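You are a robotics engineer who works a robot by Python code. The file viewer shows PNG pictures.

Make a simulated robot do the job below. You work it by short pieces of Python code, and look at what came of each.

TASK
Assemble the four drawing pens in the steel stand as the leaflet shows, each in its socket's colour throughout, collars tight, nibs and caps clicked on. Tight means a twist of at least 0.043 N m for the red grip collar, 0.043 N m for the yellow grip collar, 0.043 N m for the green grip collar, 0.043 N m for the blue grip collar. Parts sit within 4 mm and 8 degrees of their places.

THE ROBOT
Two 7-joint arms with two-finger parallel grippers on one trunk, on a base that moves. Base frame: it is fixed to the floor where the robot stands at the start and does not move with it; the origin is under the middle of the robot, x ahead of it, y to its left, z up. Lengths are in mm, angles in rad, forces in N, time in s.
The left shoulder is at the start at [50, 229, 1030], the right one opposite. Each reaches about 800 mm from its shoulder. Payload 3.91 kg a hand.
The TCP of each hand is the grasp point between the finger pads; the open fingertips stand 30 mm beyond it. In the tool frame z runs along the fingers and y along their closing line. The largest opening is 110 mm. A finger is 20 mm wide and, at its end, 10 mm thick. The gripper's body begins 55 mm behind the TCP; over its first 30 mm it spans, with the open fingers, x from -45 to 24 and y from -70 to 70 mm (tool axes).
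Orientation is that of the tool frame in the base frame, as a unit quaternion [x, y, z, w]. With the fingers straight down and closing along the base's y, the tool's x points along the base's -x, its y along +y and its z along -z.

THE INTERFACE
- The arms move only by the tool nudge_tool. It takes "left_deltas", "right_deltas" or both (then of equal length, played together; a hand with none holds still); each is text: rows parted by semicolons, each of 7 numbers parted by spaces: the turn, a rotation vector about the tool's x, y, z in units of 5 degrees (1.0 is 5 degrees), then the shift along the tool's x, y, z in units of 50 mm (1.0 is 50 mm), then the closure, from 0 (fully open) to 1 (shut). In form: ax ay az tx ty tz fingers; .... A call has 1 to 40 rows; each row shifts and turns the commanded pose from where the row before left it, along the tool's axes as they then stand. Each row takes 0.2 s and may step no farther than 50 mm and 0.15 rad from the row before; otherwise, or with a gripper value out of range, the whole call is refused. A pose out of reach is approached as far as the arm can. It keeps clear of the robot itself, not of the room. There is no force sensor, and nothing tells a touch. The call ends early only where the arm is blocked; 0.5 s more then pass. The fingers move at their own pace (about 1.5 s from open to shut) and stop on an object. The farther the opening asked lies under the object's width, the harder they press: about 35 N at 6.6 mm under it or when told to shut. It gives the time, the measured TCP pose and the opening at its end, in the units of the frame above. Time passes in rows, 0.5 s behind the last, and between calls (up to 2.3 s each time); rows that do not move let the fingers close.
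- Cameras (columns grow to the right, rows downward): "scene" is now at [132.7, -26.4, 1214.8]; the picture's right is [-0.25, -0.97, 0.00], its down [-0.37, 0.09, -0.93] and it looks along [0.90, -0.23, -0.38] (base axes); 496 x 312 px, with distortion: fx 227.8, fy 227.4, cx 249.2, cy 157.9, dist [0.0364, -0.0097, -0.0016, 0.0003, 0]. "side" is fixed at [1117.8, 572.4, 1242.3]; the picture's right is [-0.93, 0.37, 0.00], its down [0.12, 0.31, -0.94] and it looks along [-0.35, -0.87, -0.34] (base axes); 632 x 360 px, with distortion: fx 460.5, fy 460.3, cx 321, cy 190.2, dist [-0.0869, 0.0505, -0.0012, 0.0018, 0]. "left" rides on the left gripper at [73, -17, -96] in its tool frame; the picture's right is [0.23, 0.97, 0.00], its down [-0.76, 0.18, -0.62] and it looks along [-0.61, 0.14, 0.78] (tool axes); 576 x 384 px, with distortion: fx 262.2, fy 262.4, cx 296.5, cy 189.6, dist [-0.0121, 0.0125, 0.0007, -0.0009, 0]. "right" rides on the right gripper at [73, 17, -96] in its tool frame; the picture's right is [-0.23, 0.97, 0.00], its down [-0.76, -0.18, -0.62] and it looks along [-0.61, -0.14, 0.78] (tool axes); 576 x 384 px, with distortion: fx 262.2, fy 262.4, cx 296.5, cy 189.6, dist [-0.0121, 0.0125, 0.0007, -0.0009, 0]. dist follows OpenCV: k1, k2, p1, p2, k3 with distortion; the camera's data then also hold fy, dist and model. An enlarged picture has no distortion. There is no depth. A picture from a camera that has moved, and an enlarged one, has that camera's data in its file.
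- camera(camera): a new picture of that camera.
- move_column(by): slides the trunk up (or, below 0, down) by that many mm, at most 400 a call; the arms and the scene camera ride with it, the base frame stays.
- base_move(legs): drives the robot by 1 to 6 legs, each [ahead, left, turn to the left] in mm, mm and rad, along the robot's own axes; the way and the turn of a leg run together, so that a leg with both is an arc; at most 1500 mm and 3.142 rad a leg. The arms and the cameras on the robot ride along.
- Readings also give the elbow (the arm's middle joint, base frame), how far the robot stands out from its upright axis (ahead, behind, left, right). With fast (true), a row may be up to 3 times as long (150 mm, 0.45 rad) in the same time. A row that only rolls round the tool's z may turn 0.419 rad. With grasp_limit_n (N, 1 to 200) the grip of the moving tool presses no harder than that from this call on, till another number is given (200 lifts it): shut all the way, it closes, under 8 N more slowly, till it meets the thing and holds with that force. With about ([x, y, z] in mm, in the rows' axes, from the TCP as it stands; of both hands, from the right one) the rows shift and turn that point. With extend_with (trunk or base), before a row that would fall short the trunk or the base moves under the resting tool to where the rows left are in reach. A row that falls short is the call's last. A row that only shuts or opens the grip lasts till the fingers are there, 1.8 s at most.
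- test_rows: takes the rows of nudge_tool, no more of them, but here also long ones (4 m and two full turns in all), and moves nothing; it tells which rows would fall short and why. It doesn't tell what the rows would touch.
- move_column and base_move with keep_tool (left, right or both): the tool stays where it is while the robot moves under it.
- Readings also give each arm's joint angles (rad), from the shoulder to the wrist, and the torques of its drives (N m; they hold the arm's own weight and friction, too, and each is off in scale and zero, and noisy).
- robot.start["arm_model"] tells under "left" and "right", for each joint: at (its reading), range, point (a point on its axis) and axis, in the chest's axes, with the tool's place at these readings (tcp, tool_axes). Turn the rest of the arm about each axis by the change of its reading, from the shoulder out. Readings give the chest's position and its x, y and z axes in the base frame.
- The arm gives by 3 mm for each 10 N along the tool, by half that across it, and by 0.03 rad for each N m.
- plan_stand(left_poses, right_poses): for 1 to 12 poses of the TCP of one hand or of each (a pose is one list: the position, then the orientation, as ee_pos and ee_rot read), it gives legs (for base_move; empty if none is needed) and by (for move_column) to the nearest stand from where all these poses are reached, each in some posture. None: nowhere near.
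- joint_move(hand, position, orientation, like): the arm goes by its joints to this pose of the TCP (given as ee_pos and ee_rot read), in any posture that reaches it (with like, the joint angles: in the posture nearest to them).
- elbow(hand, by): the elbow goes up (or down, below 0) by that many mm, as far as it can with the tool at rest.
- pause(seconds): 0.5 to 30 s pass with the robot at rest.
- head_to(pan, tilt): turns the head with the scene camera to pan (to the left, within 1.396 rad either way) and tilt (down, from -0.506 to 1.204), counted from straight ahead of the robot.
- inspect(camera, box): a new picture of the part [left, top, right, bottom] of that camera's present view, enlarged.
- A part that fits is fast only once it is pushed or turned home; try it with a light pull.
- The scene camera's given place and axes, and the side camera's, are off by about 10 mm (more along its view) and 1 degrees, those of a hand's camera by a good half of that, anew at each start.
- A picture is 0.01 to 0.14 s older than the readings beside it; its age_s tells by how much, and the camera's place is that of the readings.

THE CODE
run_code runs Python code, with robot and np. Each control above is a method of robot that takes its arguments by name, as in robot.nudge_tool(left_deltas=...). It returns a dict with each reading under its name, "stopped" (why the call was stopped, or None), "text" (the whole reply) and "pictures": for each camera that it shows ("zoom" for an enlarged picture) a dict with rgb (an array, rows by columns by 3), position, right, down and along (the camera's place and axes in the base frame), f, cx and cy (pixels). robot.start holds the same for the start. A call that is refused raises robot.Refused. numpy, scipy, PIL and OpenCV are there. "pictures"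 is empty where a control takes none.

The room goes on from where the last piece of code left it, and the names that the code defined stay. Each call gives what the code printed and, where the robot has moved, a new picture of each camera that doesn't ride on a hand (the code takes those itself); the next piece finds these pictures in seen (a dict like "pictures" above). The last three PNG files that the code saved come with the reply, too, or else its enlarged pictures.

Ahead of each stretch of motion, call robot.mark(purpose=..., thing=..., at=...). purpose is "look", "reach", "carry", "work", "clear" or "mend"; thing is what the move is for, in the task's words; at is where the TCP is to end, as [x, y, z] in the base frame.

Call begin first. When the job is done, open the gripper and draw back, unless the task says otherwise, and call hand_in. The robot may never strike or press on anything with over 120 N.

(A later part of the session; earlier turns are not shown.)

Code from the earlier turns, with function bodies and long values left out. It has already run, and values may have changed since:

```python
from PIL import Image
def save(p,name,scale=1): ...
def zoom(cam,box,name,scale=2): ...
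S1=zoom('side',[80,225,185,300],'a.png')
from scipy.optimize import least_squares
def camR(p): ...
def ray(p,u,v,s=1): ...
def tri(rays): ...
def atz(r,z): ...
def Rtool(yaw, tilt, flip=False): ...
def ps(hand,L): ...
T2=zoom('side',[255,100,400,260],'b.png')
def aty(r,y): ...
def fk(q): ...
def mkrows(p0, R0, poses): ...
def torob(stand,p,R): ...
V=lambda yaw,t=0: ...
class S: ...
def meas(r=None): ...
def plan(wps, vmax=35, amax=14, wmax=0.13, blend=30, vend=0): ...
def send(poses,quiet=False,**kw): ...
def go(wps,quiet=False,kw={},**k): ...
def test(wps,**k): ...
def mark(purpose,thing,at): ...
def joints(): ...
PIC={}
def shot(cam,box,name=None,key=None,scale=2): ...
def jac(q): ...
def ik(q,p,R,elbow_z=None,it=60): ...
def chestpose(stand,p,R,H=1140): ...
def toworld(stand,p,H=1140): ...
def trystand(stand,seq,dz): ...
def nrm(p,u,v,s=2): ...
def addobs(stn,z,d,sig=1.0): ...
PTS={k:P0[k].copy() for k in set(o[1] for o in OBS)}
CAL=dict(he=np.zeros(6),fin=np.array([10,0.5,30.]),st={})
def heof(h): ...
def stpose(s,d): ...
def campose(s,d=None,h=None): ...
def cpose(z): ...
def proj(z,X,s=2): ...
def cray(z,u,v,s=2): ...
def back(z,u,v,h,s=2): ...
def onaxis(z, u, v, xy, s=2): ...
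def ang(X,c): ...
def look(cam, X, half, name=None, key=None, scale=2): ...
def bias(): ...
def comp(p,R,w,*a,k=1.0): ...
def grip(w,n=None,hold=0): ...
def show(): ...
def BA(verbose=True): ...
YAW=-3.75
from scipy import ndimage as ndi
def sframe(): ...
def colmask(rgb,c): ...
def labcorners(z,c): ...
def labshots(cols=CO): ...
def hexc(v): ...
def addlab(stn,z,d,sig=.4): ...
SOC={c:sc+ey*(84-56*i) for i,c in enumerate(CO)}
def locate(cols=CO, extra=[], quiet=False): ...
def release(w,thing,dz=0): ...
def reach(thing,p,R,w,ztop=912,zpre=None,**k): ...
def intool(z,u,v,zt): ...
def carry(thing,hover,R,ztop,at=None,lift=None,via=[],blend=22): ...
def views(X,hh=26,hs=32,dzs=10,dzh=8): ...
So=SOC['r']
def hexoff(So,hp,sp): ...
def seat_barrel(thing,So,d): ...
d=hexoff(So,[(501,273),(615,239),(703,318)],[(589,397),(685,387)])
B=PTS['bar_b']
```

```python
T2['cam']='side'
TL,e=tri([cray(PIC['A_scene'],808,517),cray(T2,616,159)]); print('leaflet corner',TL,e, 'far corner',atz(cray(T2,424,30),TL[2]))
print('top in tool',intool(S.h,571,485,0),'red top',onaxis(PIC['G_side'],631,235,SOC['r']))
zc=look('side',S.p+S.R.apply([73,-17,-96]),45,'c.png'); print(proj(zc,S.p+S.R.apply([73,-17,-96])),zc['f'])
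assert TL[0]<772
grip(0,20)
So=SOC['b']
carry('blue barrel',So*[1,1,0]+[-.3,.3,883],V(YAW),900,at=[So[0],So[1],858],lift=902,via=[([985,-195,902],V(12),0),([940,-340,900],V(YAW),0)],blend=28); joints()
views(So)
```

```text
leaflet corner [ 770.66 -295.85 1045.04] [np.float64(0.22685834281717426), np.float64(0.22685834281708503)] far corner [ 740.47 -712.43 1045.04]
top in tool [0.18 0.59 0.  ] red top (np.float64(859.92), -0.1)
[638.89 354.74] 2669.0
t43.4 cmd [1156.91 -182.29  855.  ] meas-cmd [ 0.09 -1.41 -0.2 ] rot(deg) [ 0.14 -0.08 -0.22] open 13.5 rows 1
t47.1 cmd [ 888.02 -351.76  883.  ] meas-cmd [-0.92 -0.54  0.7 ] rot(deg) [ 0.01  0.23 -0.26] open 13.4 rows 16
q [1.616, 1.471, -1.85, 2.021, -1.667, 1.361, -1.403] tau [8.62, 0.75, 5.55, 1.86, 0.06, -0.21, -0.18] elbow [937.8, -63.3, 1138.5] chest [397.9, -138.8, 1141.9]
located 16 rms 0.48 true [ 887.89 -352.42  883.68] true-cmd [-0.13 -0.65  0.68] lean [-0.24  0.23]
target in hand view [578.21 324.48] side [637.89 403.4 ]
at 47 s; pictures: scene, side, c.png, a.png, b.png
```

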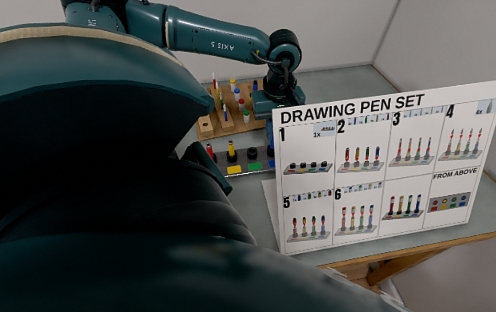

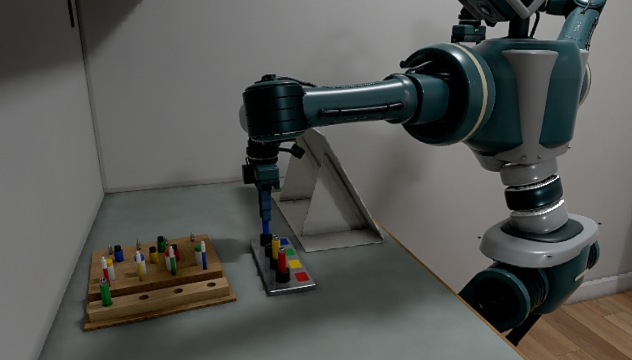

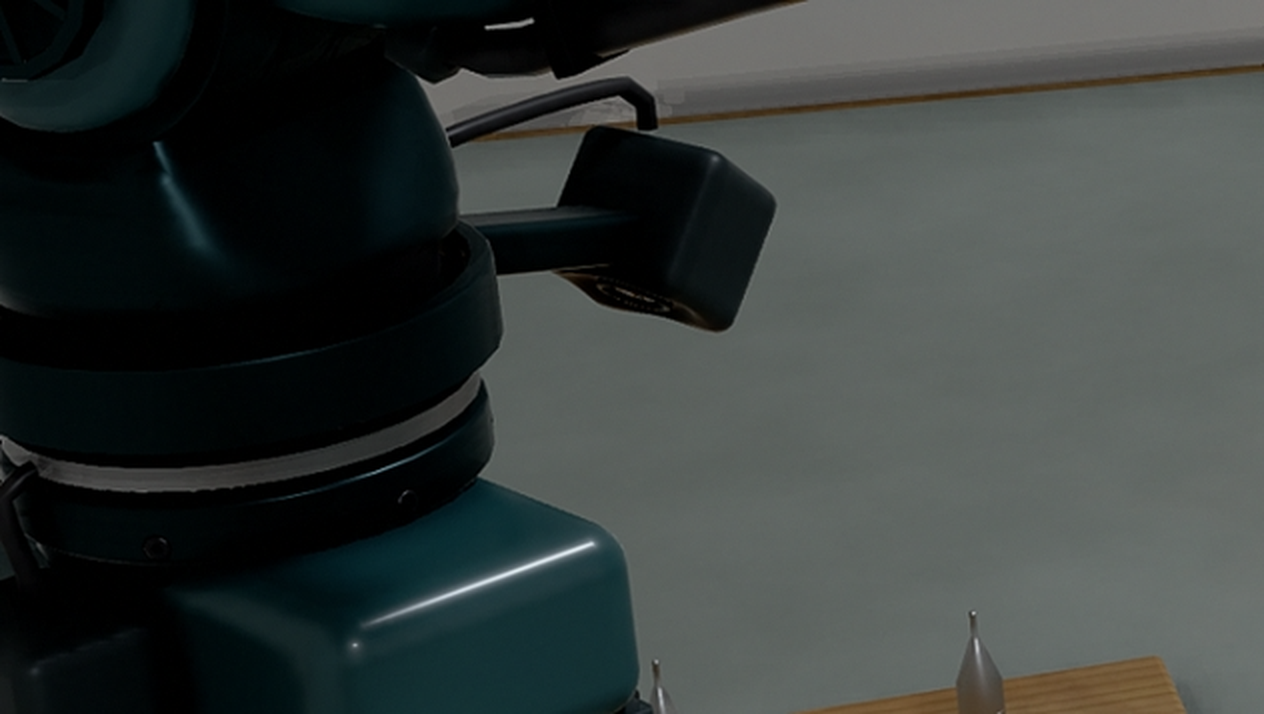

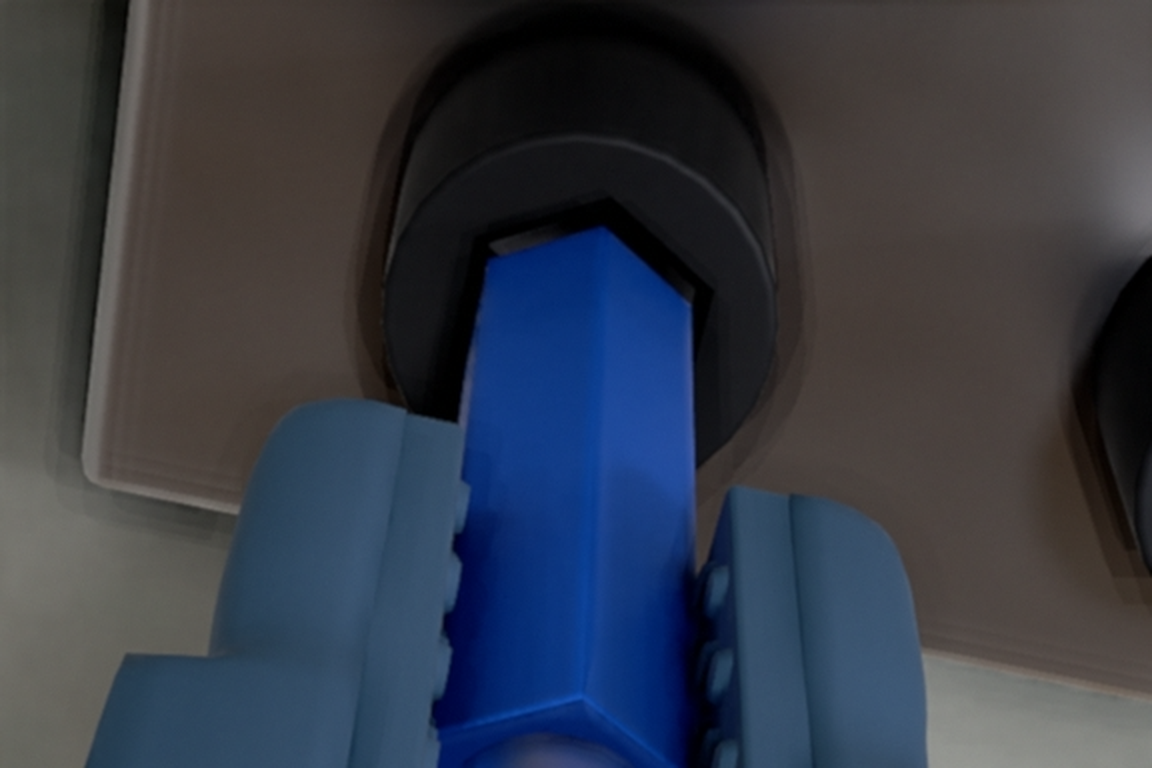

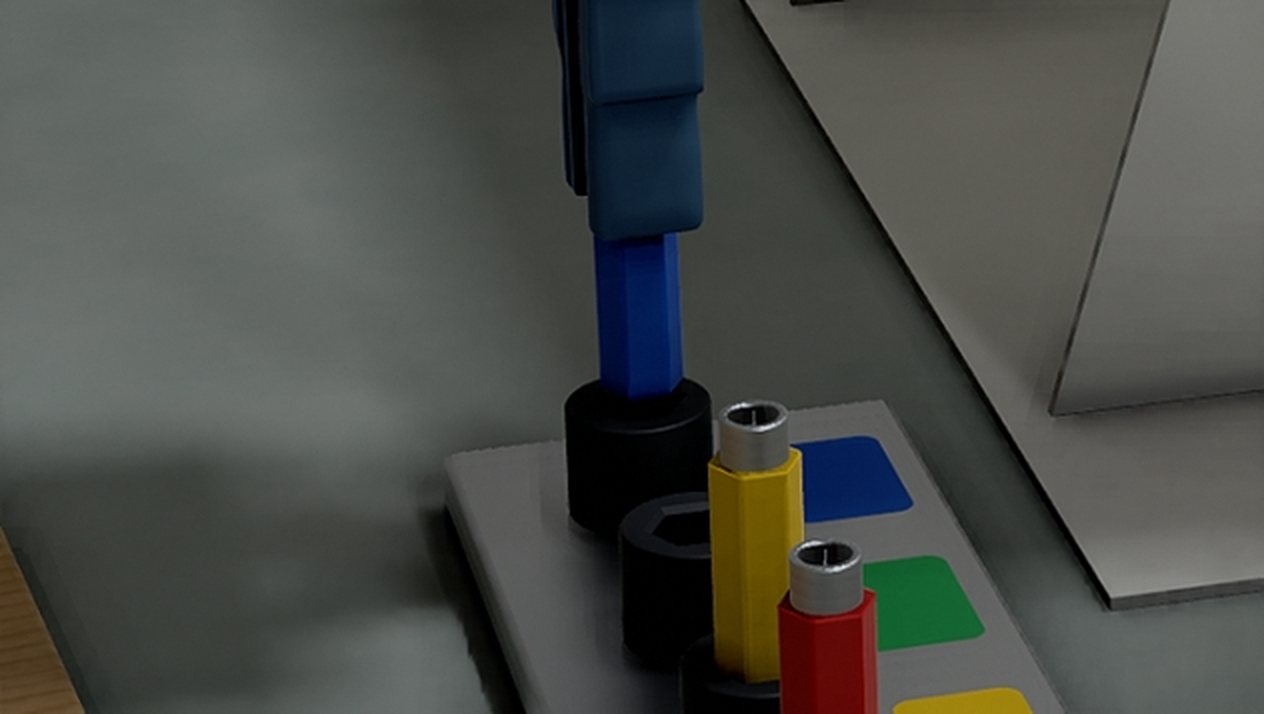

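```python
d=hexoff(So,[(486,261),(603,225),(692,304)],[(601,385),(683,376)])
def seat_barrel(thing,So,d):
    mark('carry',thing,[So[0],So[1],858])
    go([(S.p+[-d[0],-d[1],-min(2.0,d[2]-2.5)],S.R,0,6),(S.p+[-d[0],-d[1],-(d[2]+20.6+1.2)],S.R,0,8)],amax=4,blend=1); joints(); locate()
seat_barrel('blue barrel',So,d)
z=look('left',So+[0,0,25],26,'a.png'); z=look('side',So+[0,0,15],40,'b.png')
```

```text
offset [-1.08 -0.16  4.53] res [ 0.95 -0.67 -0.16  0.49 -0.91  0.36 -0.67  0.24  1.01 -0.21]
t48.4 cmd [ 889.1  -351.61  856.67] meas-cmd [-1.3  -0.19  2.43] rot(deg) [ 0.    0.11 -0.26] open 13.4 rows 6
q [1.562, 1.452, -1.874, 1.998, -1.703, 1.288, -1.398] tau [6.98, 0.18, 4.32, 1.48, -0.01, -0.4, -0.13] elbow [937.5, -66.5, 1135.1] chest [397.6, -138.6, 1142.0]
located 14 rms 0.52 true [ 888.64 -351.75  859.29] true-cmd [-0.46 -0.14  2.62] lean [-0.13  0.15]
at 48 s; pictures: scene, side, a.png, b.png
```

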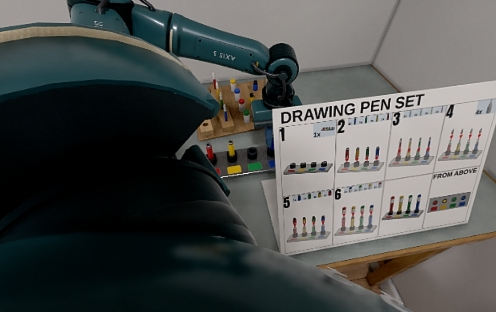

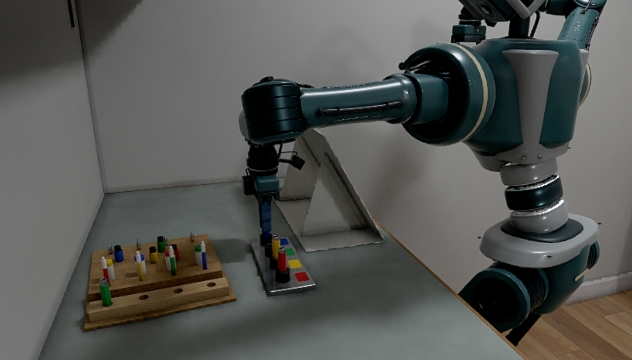

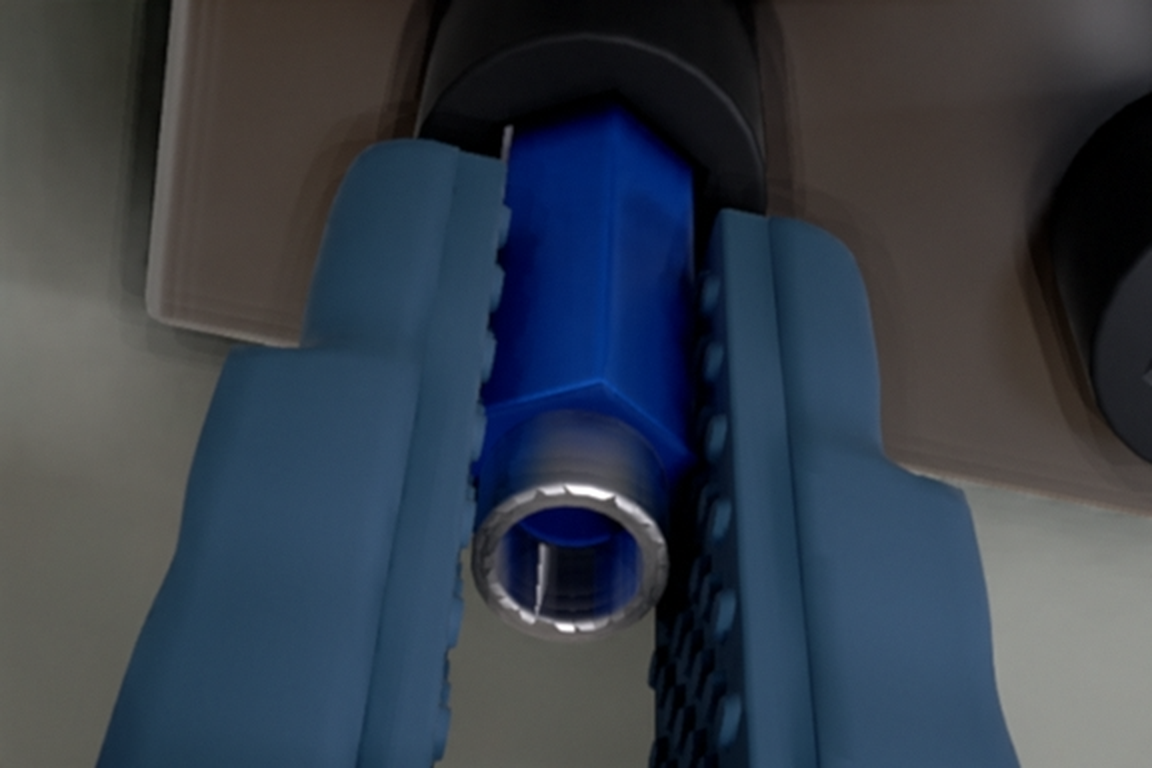

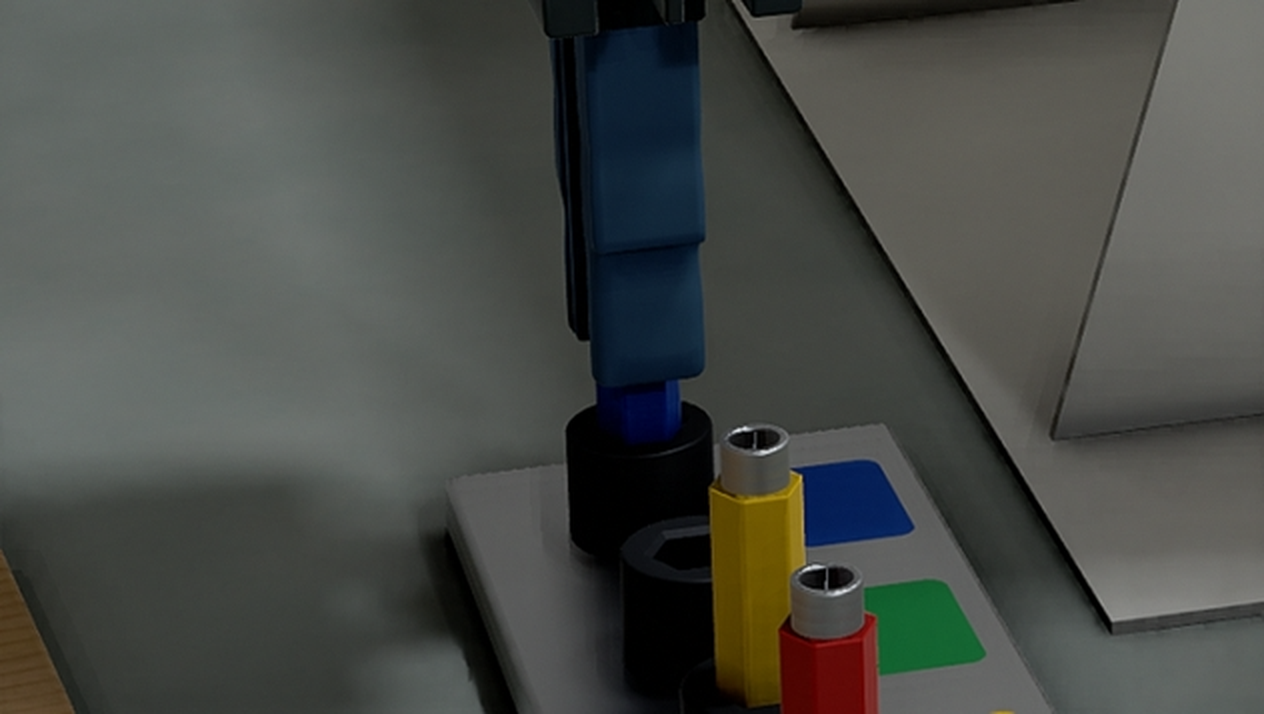

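```python
W1,W2=[atz(cray(S1,*uv),781) for uv in [(250,10),(10,580)]]; wallx=lambda y:W1[0]+(y-W1[1])*(W2[0]-W1[0])/(W2[1]-W1[1]); print(W1,W2,wallx(-181),wallx(-432))
B=PTS['bar_g']
wps=[(np.r_[S.p[:2],915],S.R,32,22),([B[0],B[1]+.9,915],V(31.8),32),([B[0],B[1]+.9,855],V(31.8),32,18)]
t=test(wps,blend=18);print(t)
if 'every row' in t:
    release(32,'blue barrel')
    reach('green barrel',[B[0],B[1]+.9,855],V(31.8),32,ztop=918,zpre=912); joints()
    S.h=look('left',B+[0,0,-15],32,'a.png'); print(proj(S.h,B))
    z=look('side',B+[0,0,60],120,'b.png')
```

```text
[1280.19 -637.87  781.  ] [1300.83 -324.58  781.  ] 1310.293635515648 1293.7529762675056
every row is in reach
t52.9 cmd [1216.8  -180.61  855.  ] meas-cmd [ 0.4  -0.59 -0.9 ] rot(deg) [-0.25  0.05 -0.22] open 32.2 rows 18
q [1.302, 1.372, -1.763, 0.548, -1.196, 1.293, -2.217] tau [7.81, 4.62, 2.38, -1.1, 0.12, -0.23, -0.13] elbow [939.4, -94.3, 1121.3] chest [397.8, -137.6, 1145.8]
[569.04 493.73]
at 53 s; pictures: scene, side, a.png, b.png
```

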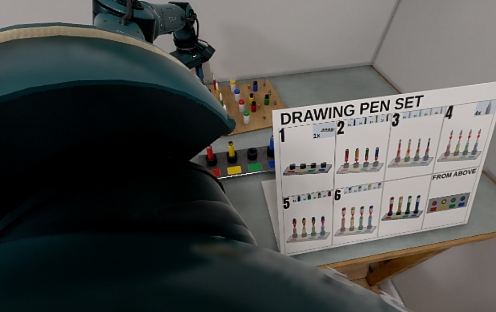

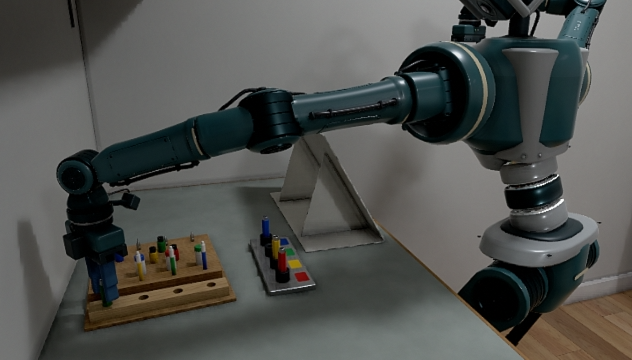

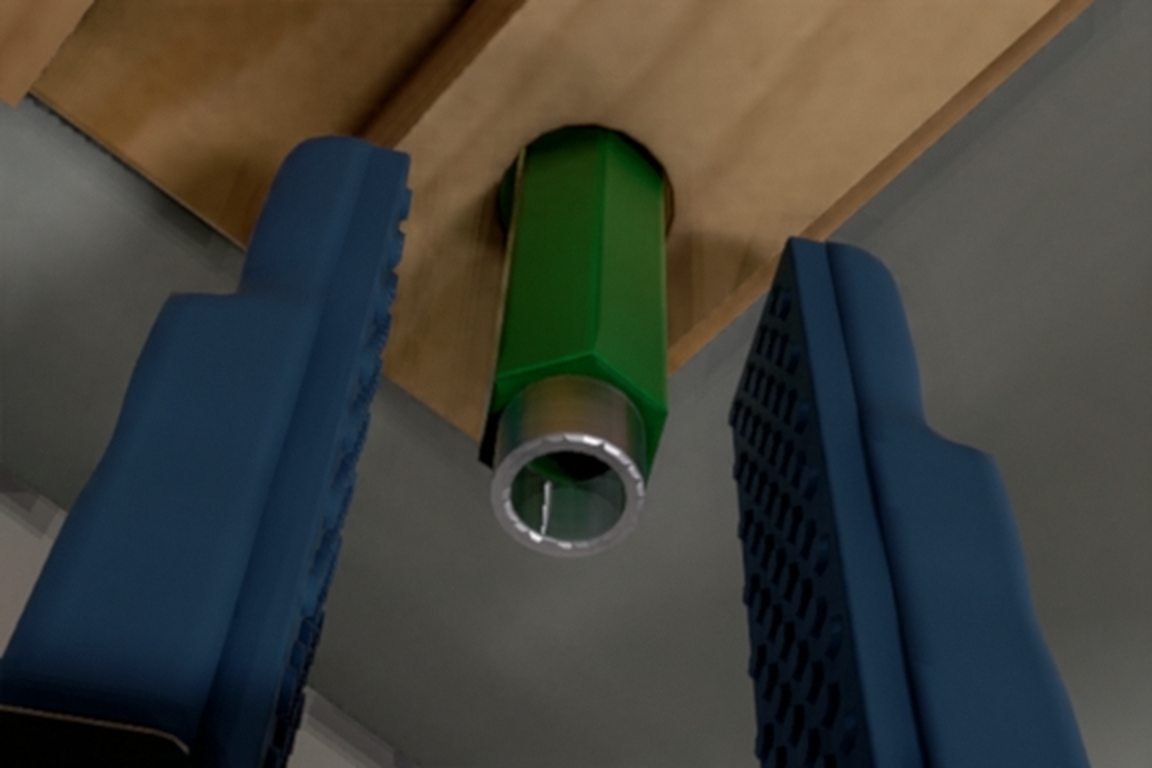

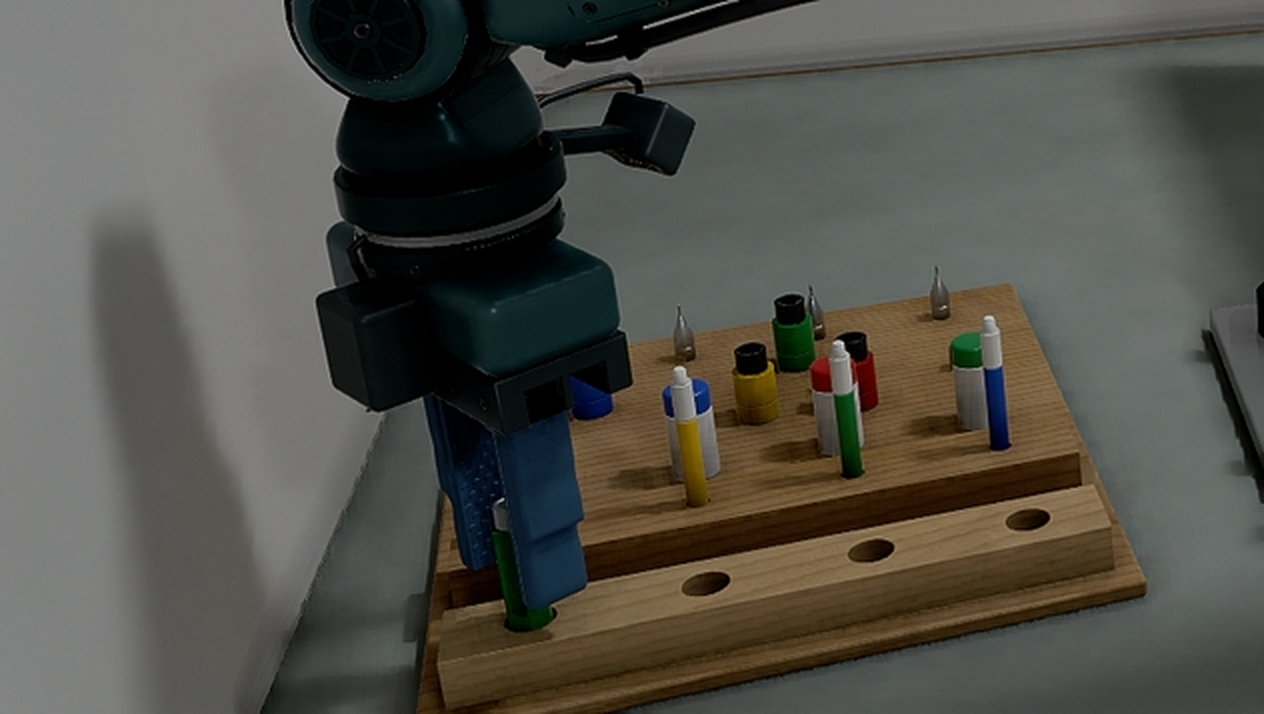

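```python
print('top in tool',intool(S.h,569,495,-1))
grip(0,20)
So=SOC['g']
carry('green barrel',So*[1,1,0]+[0,.4,882.5],V(YAW),900,at=[So[0],So[1],858],lift=902,via=[([990,-192,902],V(12),0),([950,-294,900],V(YAW),0)],blend=26); joints()
views(So)
```

```text
top in tool [ 0.14  0.   -1.  ]
t54.5 cmd [1216.8  -180.61  855.  ] meas-cmd [ 0.4  -0.89 -0.7 ] rot(deg) [-0.36  0.02 -0.22] open 13.3 rows 1
t58.2 cmd [ 892.08 -295.79  882.5 ] meas-cmd [-0.38  0.29  0.1 ] rot(deg) [ 0.11 -0.   -0.03] open 13.3 rows 17
q [1.407, 1.665, -1.676, 2.145, -1.705, 1.34, -1.464] tau [6.31, 2.68, 5.21, 1.77, -0.02, -0.23, -0.18] elbow [922.3, -4.3, 1146.7] chest [396.8, -139.7, 1145.6]
located 14 rms 0.54 true [ 892.24 -295.61  883.2 ] true-cmd [0.17 0.18 0.7 ] lean [-0.03  0.13]
target in hand view [581.14 325.21] side [637.97 405.58]
at 58 s; pictures: scene, side, a.png, b.png
```

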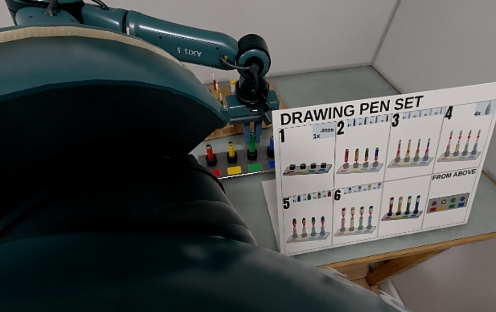

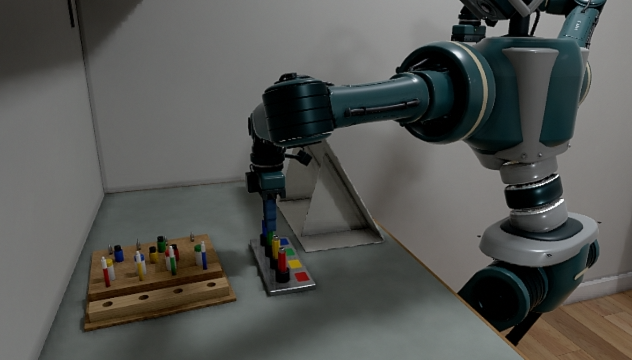

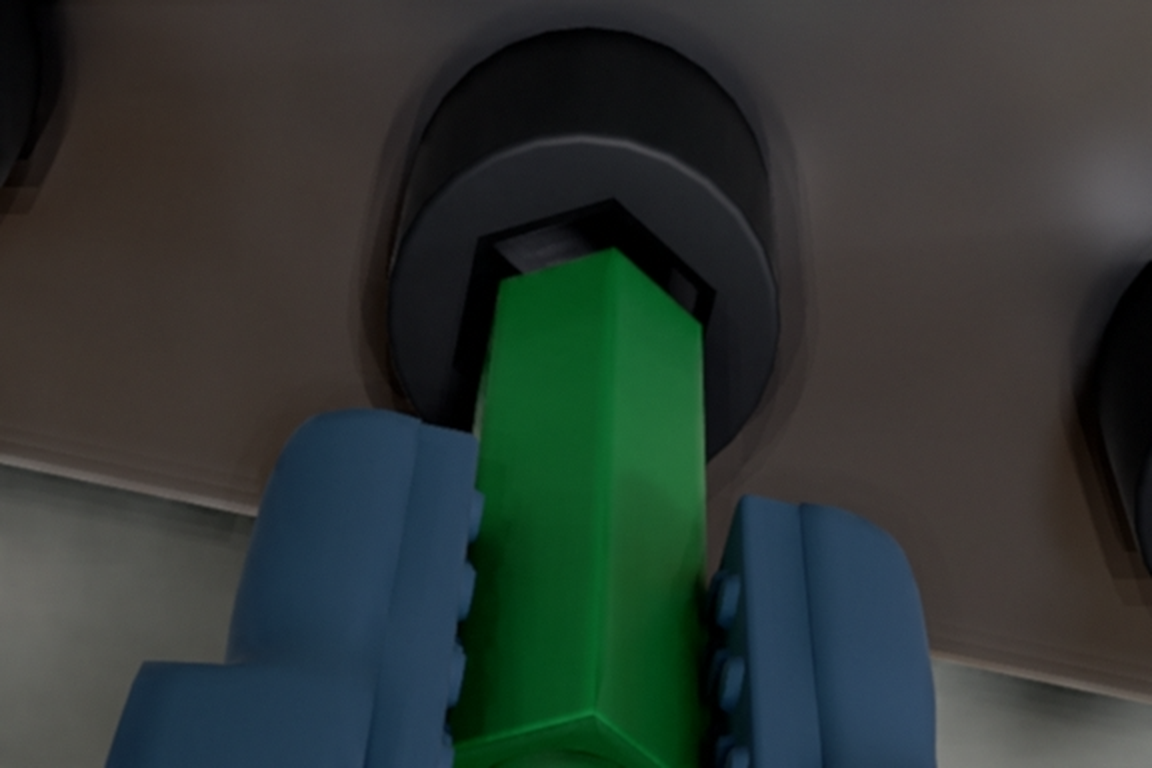

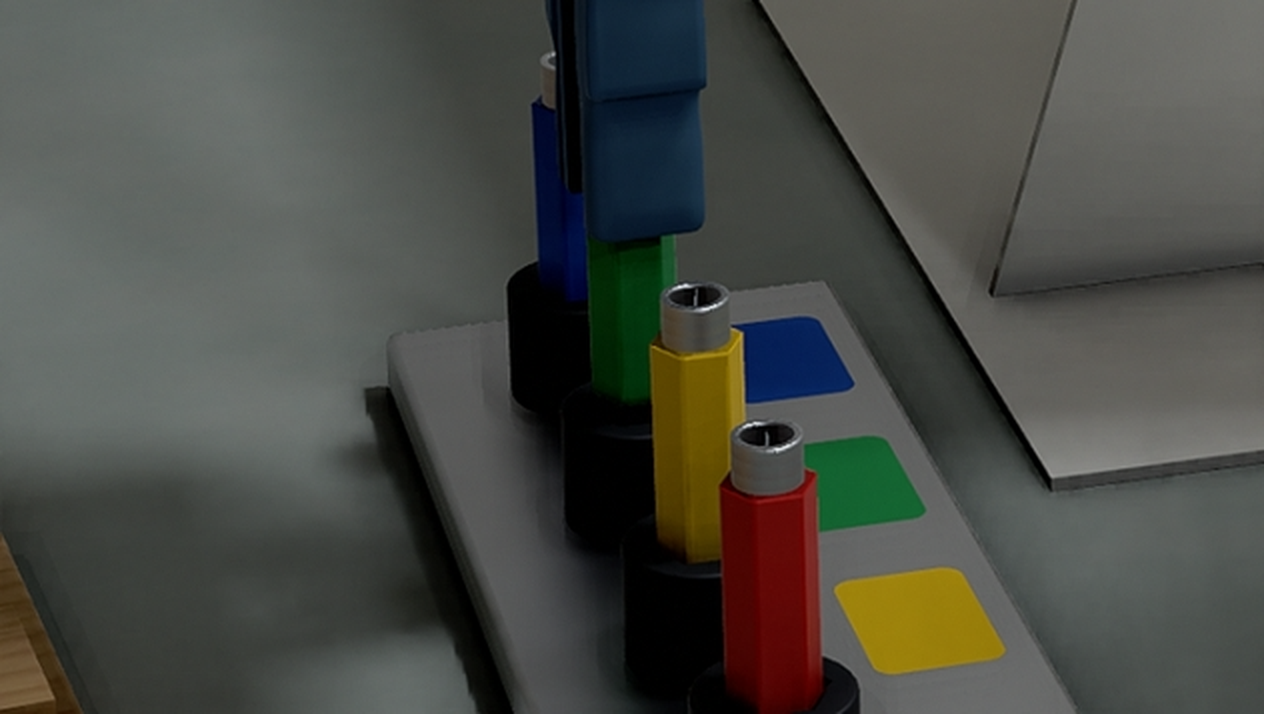

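```python
d=hexoff(So,[(499,281),(613,247),(701,324)],[(592,390)])
seat_barrel('green barrel',So,d)
z=look('left',So+[0,0,25],26,'a.png'); z=look('side',So+[0,0,15],40,'b.png')
PIC['H_b']=look('left',SOC['b']+[0,0,40],16,'c.png'); PIC['H_b']['pose']=S.cam
```

```text
offset [0.3  0.6  4.33] res [ 0.32 -0.46  0.15  0.16 -0.69  0.64  0.53  0.45]
t59.6 cmd [ 891.77 -296.39  856.37] meas-cmd [-0.17  0.19  2.03] rot(deg) [-0.   -0.11 -0.03] open 13.3 rows 6
q [1.358, 1.637, -1.712, 2.121, -1.749, 1.264, -1.45] tau [5.23, 2.39, 4.28, 1.58, 0.02, -0.44, -0.15] elbow [923.5, -12.3, 1140.8] chest [396.4, -139.5, 1145.7]
located 16 rms 0.52 true [ 891.86 -296.32  858.71] true-cmd [0.09 0.07 2.34] lean [0.05 0.06]
at 60 s; pictures: scene, side, a.png, b.png, c.png
```

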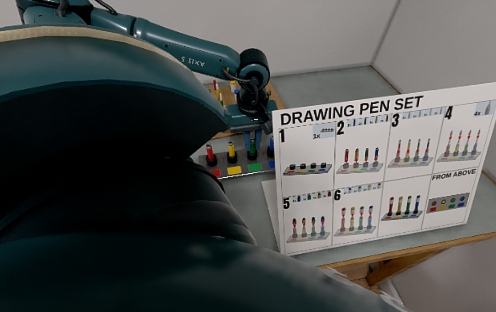

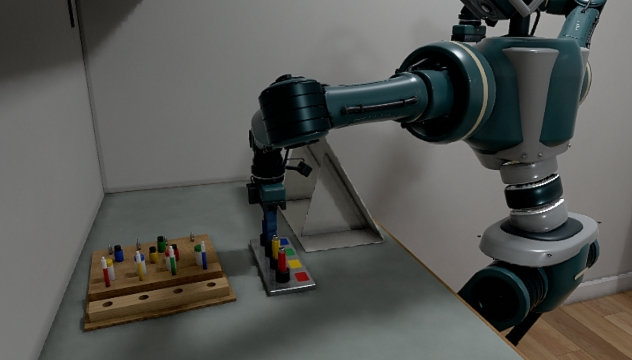

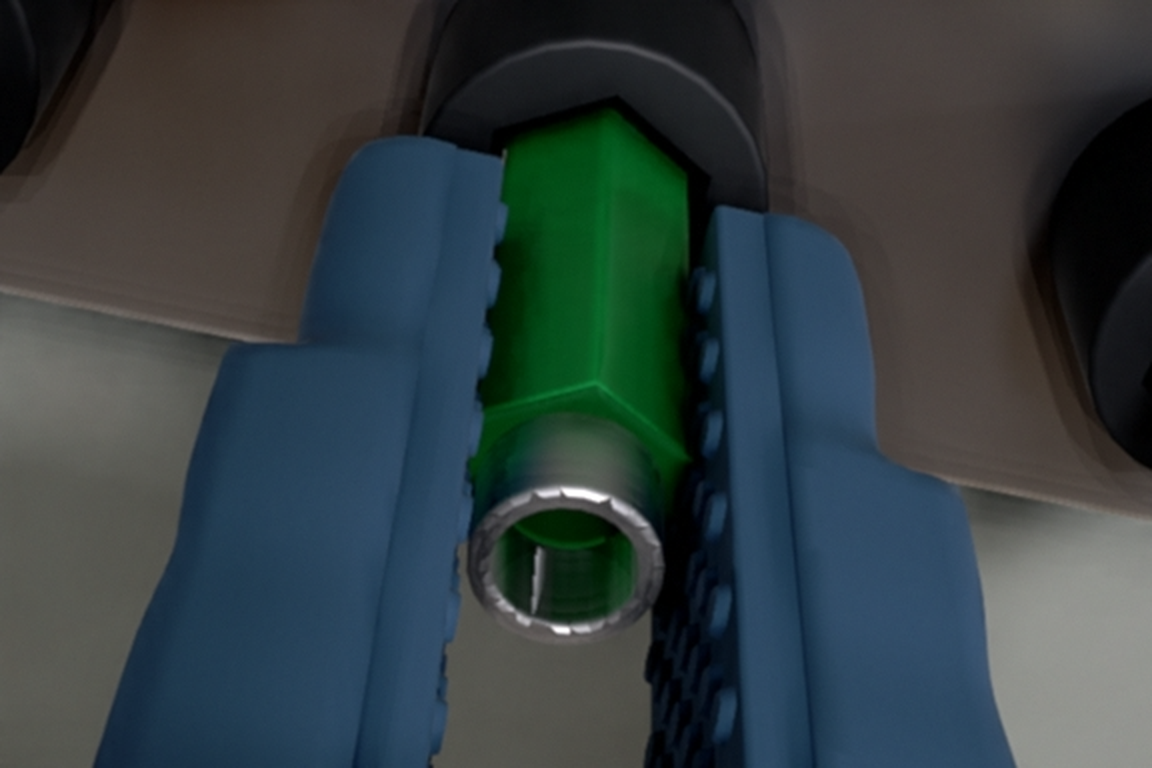

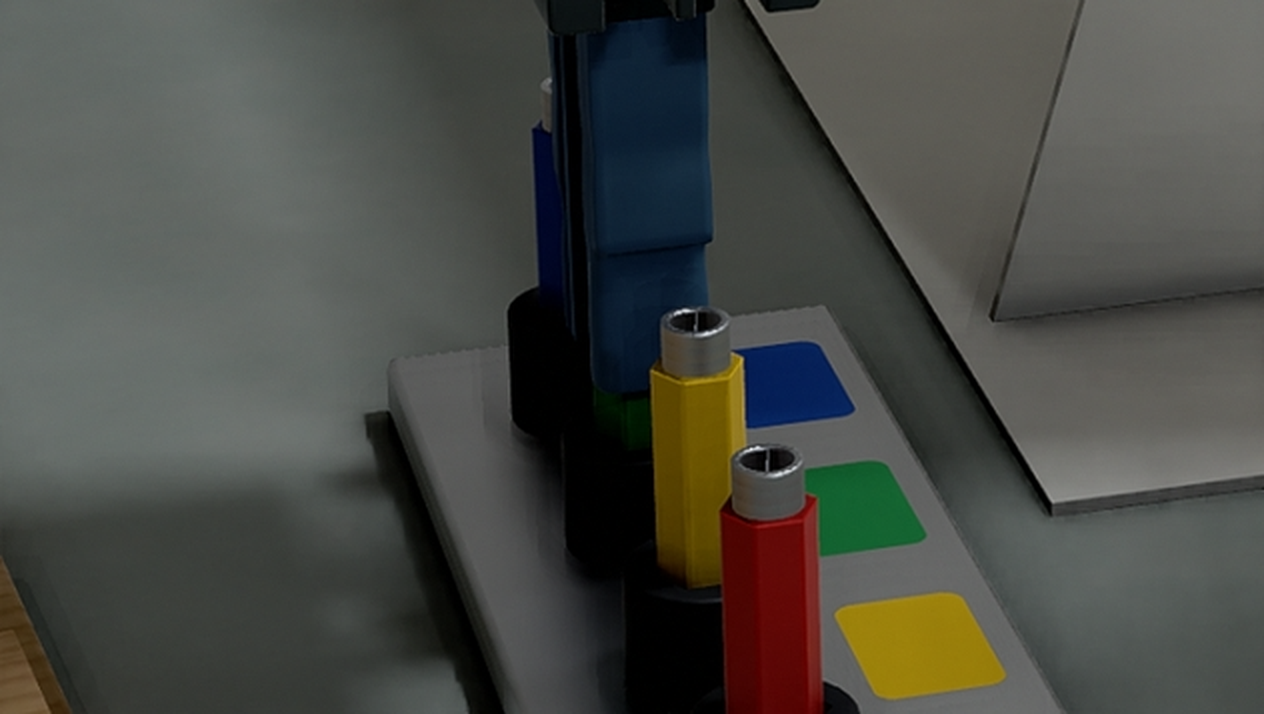

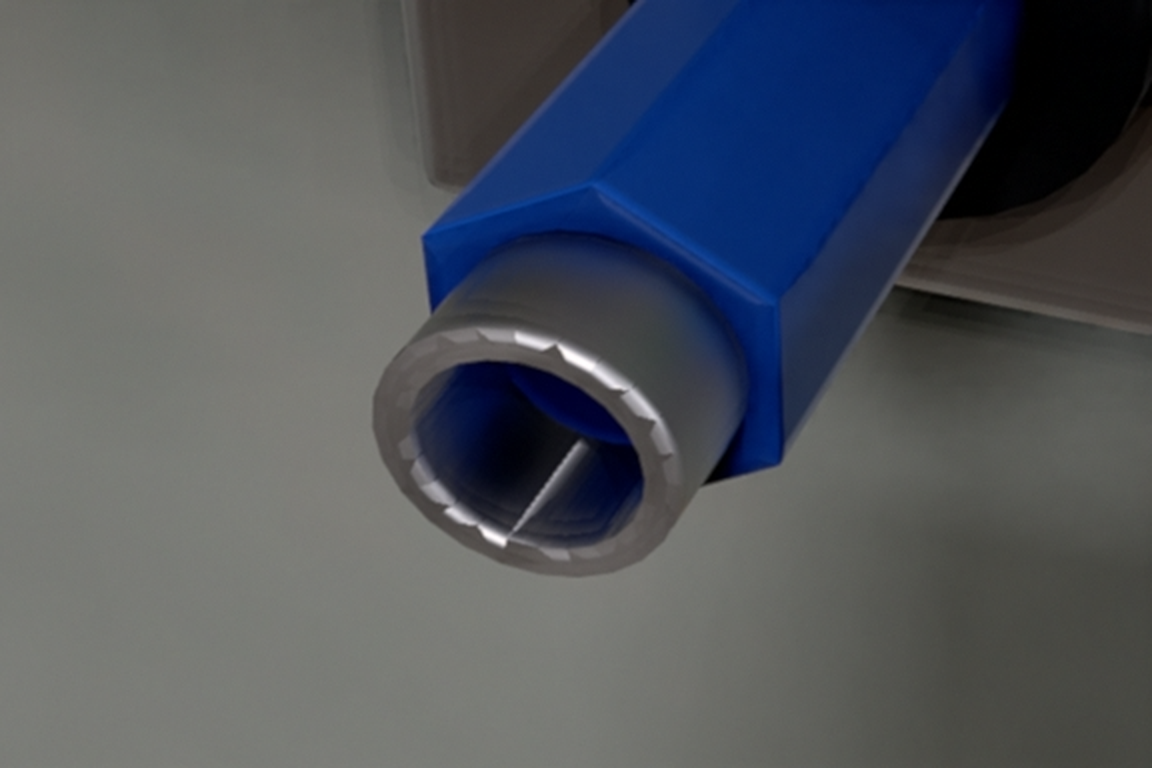

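```python
PIC['H_y']=look('left',SOC['y']+[0,0,40],16); PIC['H_y']['pose']=S.cam
release(26,'green barrel')
B=PTS['ref_b']
reach('blue refill',[B[0],B[1]+.4,B[2]-17+30-.4],V(YAW),26,ztop=918,zpre=922); joints()
S.h=look('left',B+[0,0,-12],24,'a.png'); print(proj(S.h,B))
PIC['I_side']=look('side',SOC['g']+[0,0,35],40,'b.png')
z=look('side',B+[0,0,-20],40,'c.png')
```

```text
t62.8 cmd [1038.78 -251.19  880.22] meas-cmd [-1.48 -0.91 -0.32] rot(deg) [-0.   -0.11 -0.03] open 26.3 rows 11
q [1.429, 1.728, -1.679, 1.684, -1.576, 1.321, -2.004] tau [5.43, 3.11, 5.73, 1.33, -0.02, -0.23, -0.1] elbow [916.8, 14.3, 1144.7] chest [397.2, -138.4, 1142.0]
[569.85 494.19]
at 63 s; pictures: scene, side, a.png, b.png, c.png
```

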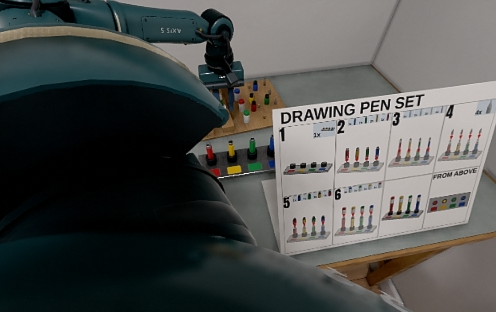

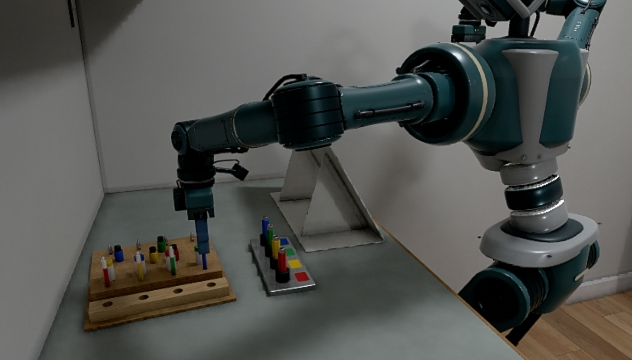

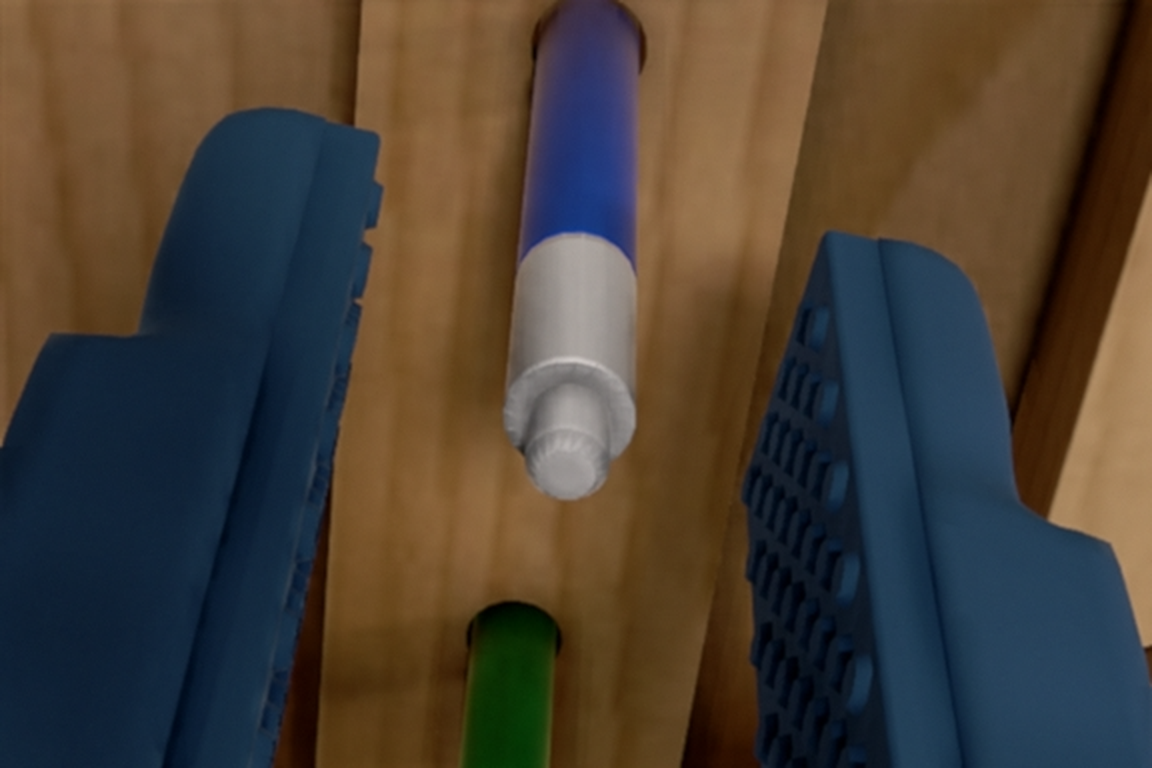

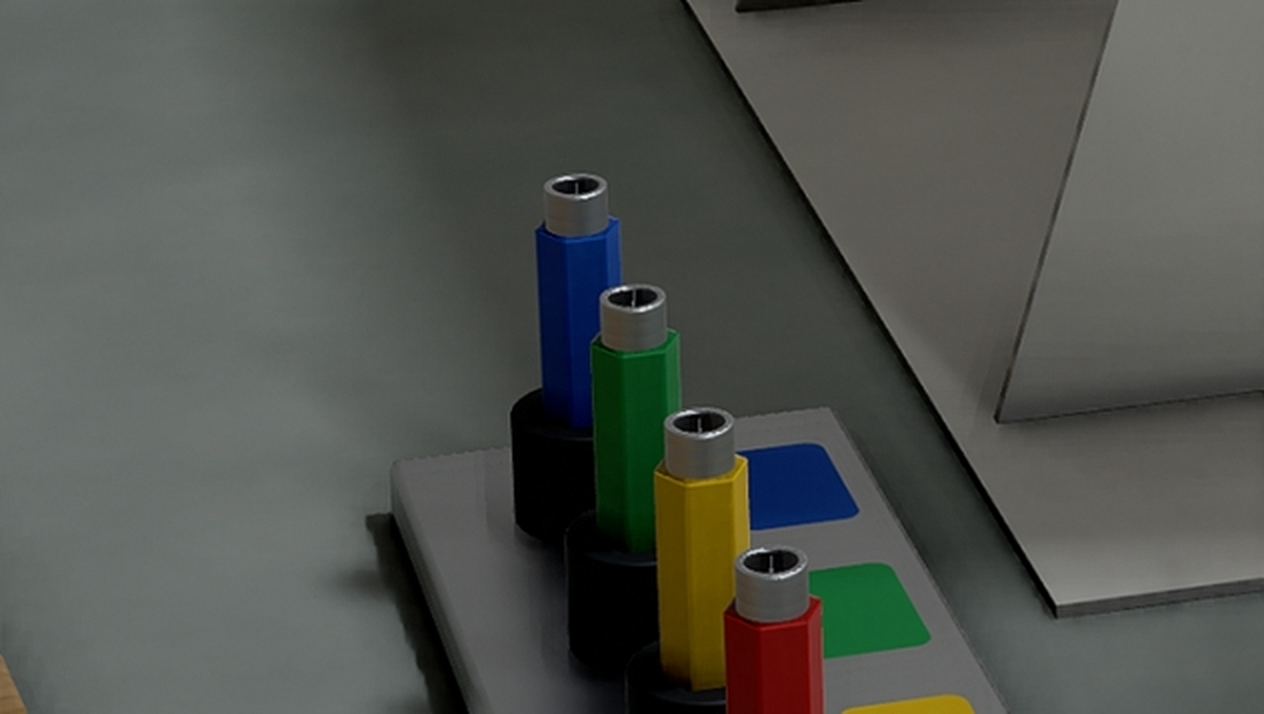

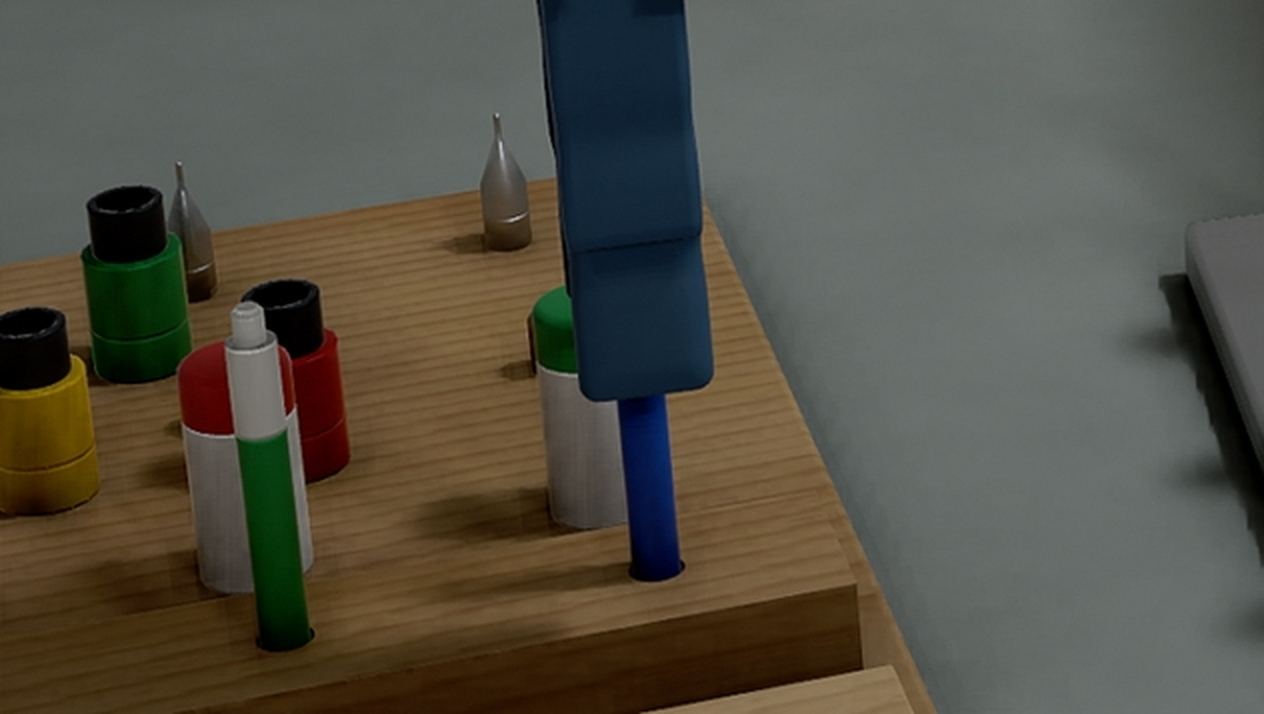

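```python
print('top in tool',intool(S.h,566,468,13))
print([onaxis(PIC['I_side'],u,v,SOC[c]) for c,u,v in (('b',575.5,185),('g',632.5,297),('y',698.5,421),('r',771.5,562))])
from PIL import ImageDraw
def cyl(z,xy,h0,h1,r,rng=2.5,tol=.25,side=0):
    # sideways offset of an upright cylinder from xy, by its two outline edges; returns (n, offset, radius, strength)
    C,_=cpose(z);xy=np.array(xy[:2],float);d=xy-C[:2];D=np.linalg.norm(d);d/=D;n=np.array([d[1],-d[0]])
    img=ndi.gaussian_filter(np.sqrt(np.asarray(z['rgb']).astype(float)),(.7,.7,0))
    st=.02;k=np.arange(-r-rng-1,r+rng+1,st);G=[]
    hs=np.linspace(h0,h1,15)
    for h in hs:
        X=np.c_[xy+np.outer(k,n)-d*r*r/D,np.full(len(k),h)];uv=proj(z,X,1)
        pr=np.stack([ndi.map_coordinates(img[...,c],uv[:,::-1].T,order=3,mode='nearest') for c in range(3)],1)
        G.append(np.linalg.norm(np.gradient(pr,st,axis=0),axis=1))
    g=np.median(G,0);best=None;rr=r*np.sqrt(1-r*r/D/D)
    for ra in np.arange(rr-tol,rr+tol+1e-6,.02):
        o=np.arange(-rng,rng,.02);a=np.interp(o-ra,k,g);b=np.interp(o+ra,k,g)
        sc=np.sqrt(a*b) if side==0 else (a if side<0 else b);i=sc.argmax()
        if best is None or sc[i]>best[0]: best=(sc[i],o[i],ra)
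    s,o,ra=best
    z.setdefault('marks',[]).extend([proj(z,np.array([np.r_[xy+n*(o+sg*ra)-d*r*r/D,h] for h in (h0,h1)])) for sg in ((-1,1) if side==0 else (side,))])
    return n,n@xy+o,ra/np.sqrt(1-r*r/D/D),s,o
def axis2(zs,xy,h0,h1,r,name='',**k):
    R=[cyl(z,xy,h0,h1,r,**k) for z in zs]
    X=np.linalg.lstsq(np.array([q[0] for q in R]),np.array([q[1] for q in R]),rcond=None)[0]
    print(name,'xy-ref',X-np.array(xy[:2]),'radii',np.round([q[2] for q in R],2),'edge',np.round([q[3] for q in R],1)); return X
def draw(z,name):
    im=Image.fromarray(np.asarray(z['rgb']).astype(np.uint8));im=im.resize((im.width*2,im.height*2),Image.LANCZOS);D=ImageDraw.Draw(im)
    for m in z.get('marks',[]): D.line([tuple(p) for p in m],fill=(255,0,255),width=1)
    im.save(name)
grip(0,15)
So=SOC['b']; BT=859.6
carry('blue refill',So*[1,1,0]+[0,.3,956],V(YAW),968,at=[So[0],So[1],895],lift=945,blend=25); joints()
T=np.r_[So[:2],BT]
views(T,hh=20,hs=30,dzs=12,dzh=6)
```

```text
top in tool [-0.15  0.08 13.  ]
[(np.float64(859.85), 0.21), (np.float64(859.95), -0.14), (np.float64(860.09), -0.04), (np.float64(859.77), -0.05)]
t64.1 cmd [1038.78 -251.19  880.22] meas-cmd [-1.58 -0.81 -0.42] rot(deg) [-0.   -0.11 -0.03] open 6.3 rows 1
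t66.7 cmd [ 888.32 -351.76  956.  ] meas-cmd [-1.22  1.76  1.6 ] rot(deg) [ 0.11 -0.12 -0.03] open 6.2 rows 11
q [1.436, 1.497, -1.429, 2.053, -1.576, 1.583, -1.407] tau [8.35, 2.47, 5.65, 0.84, 0.1, -0.25, -0.19] elbow [935.2, -56.5, 1143.4] chest [397.6, -138.5, 1147.0]
located 10 rms 0.58 true [ 887.04 -351.91  956.88] true-cmd [-1.28 -0.15  0.88] lean [0.11 0.12]
target in hand view [607.78 357.62] side [638.46 415.13]
at 67 s; pictures: scene, side, a.png, b.png
```

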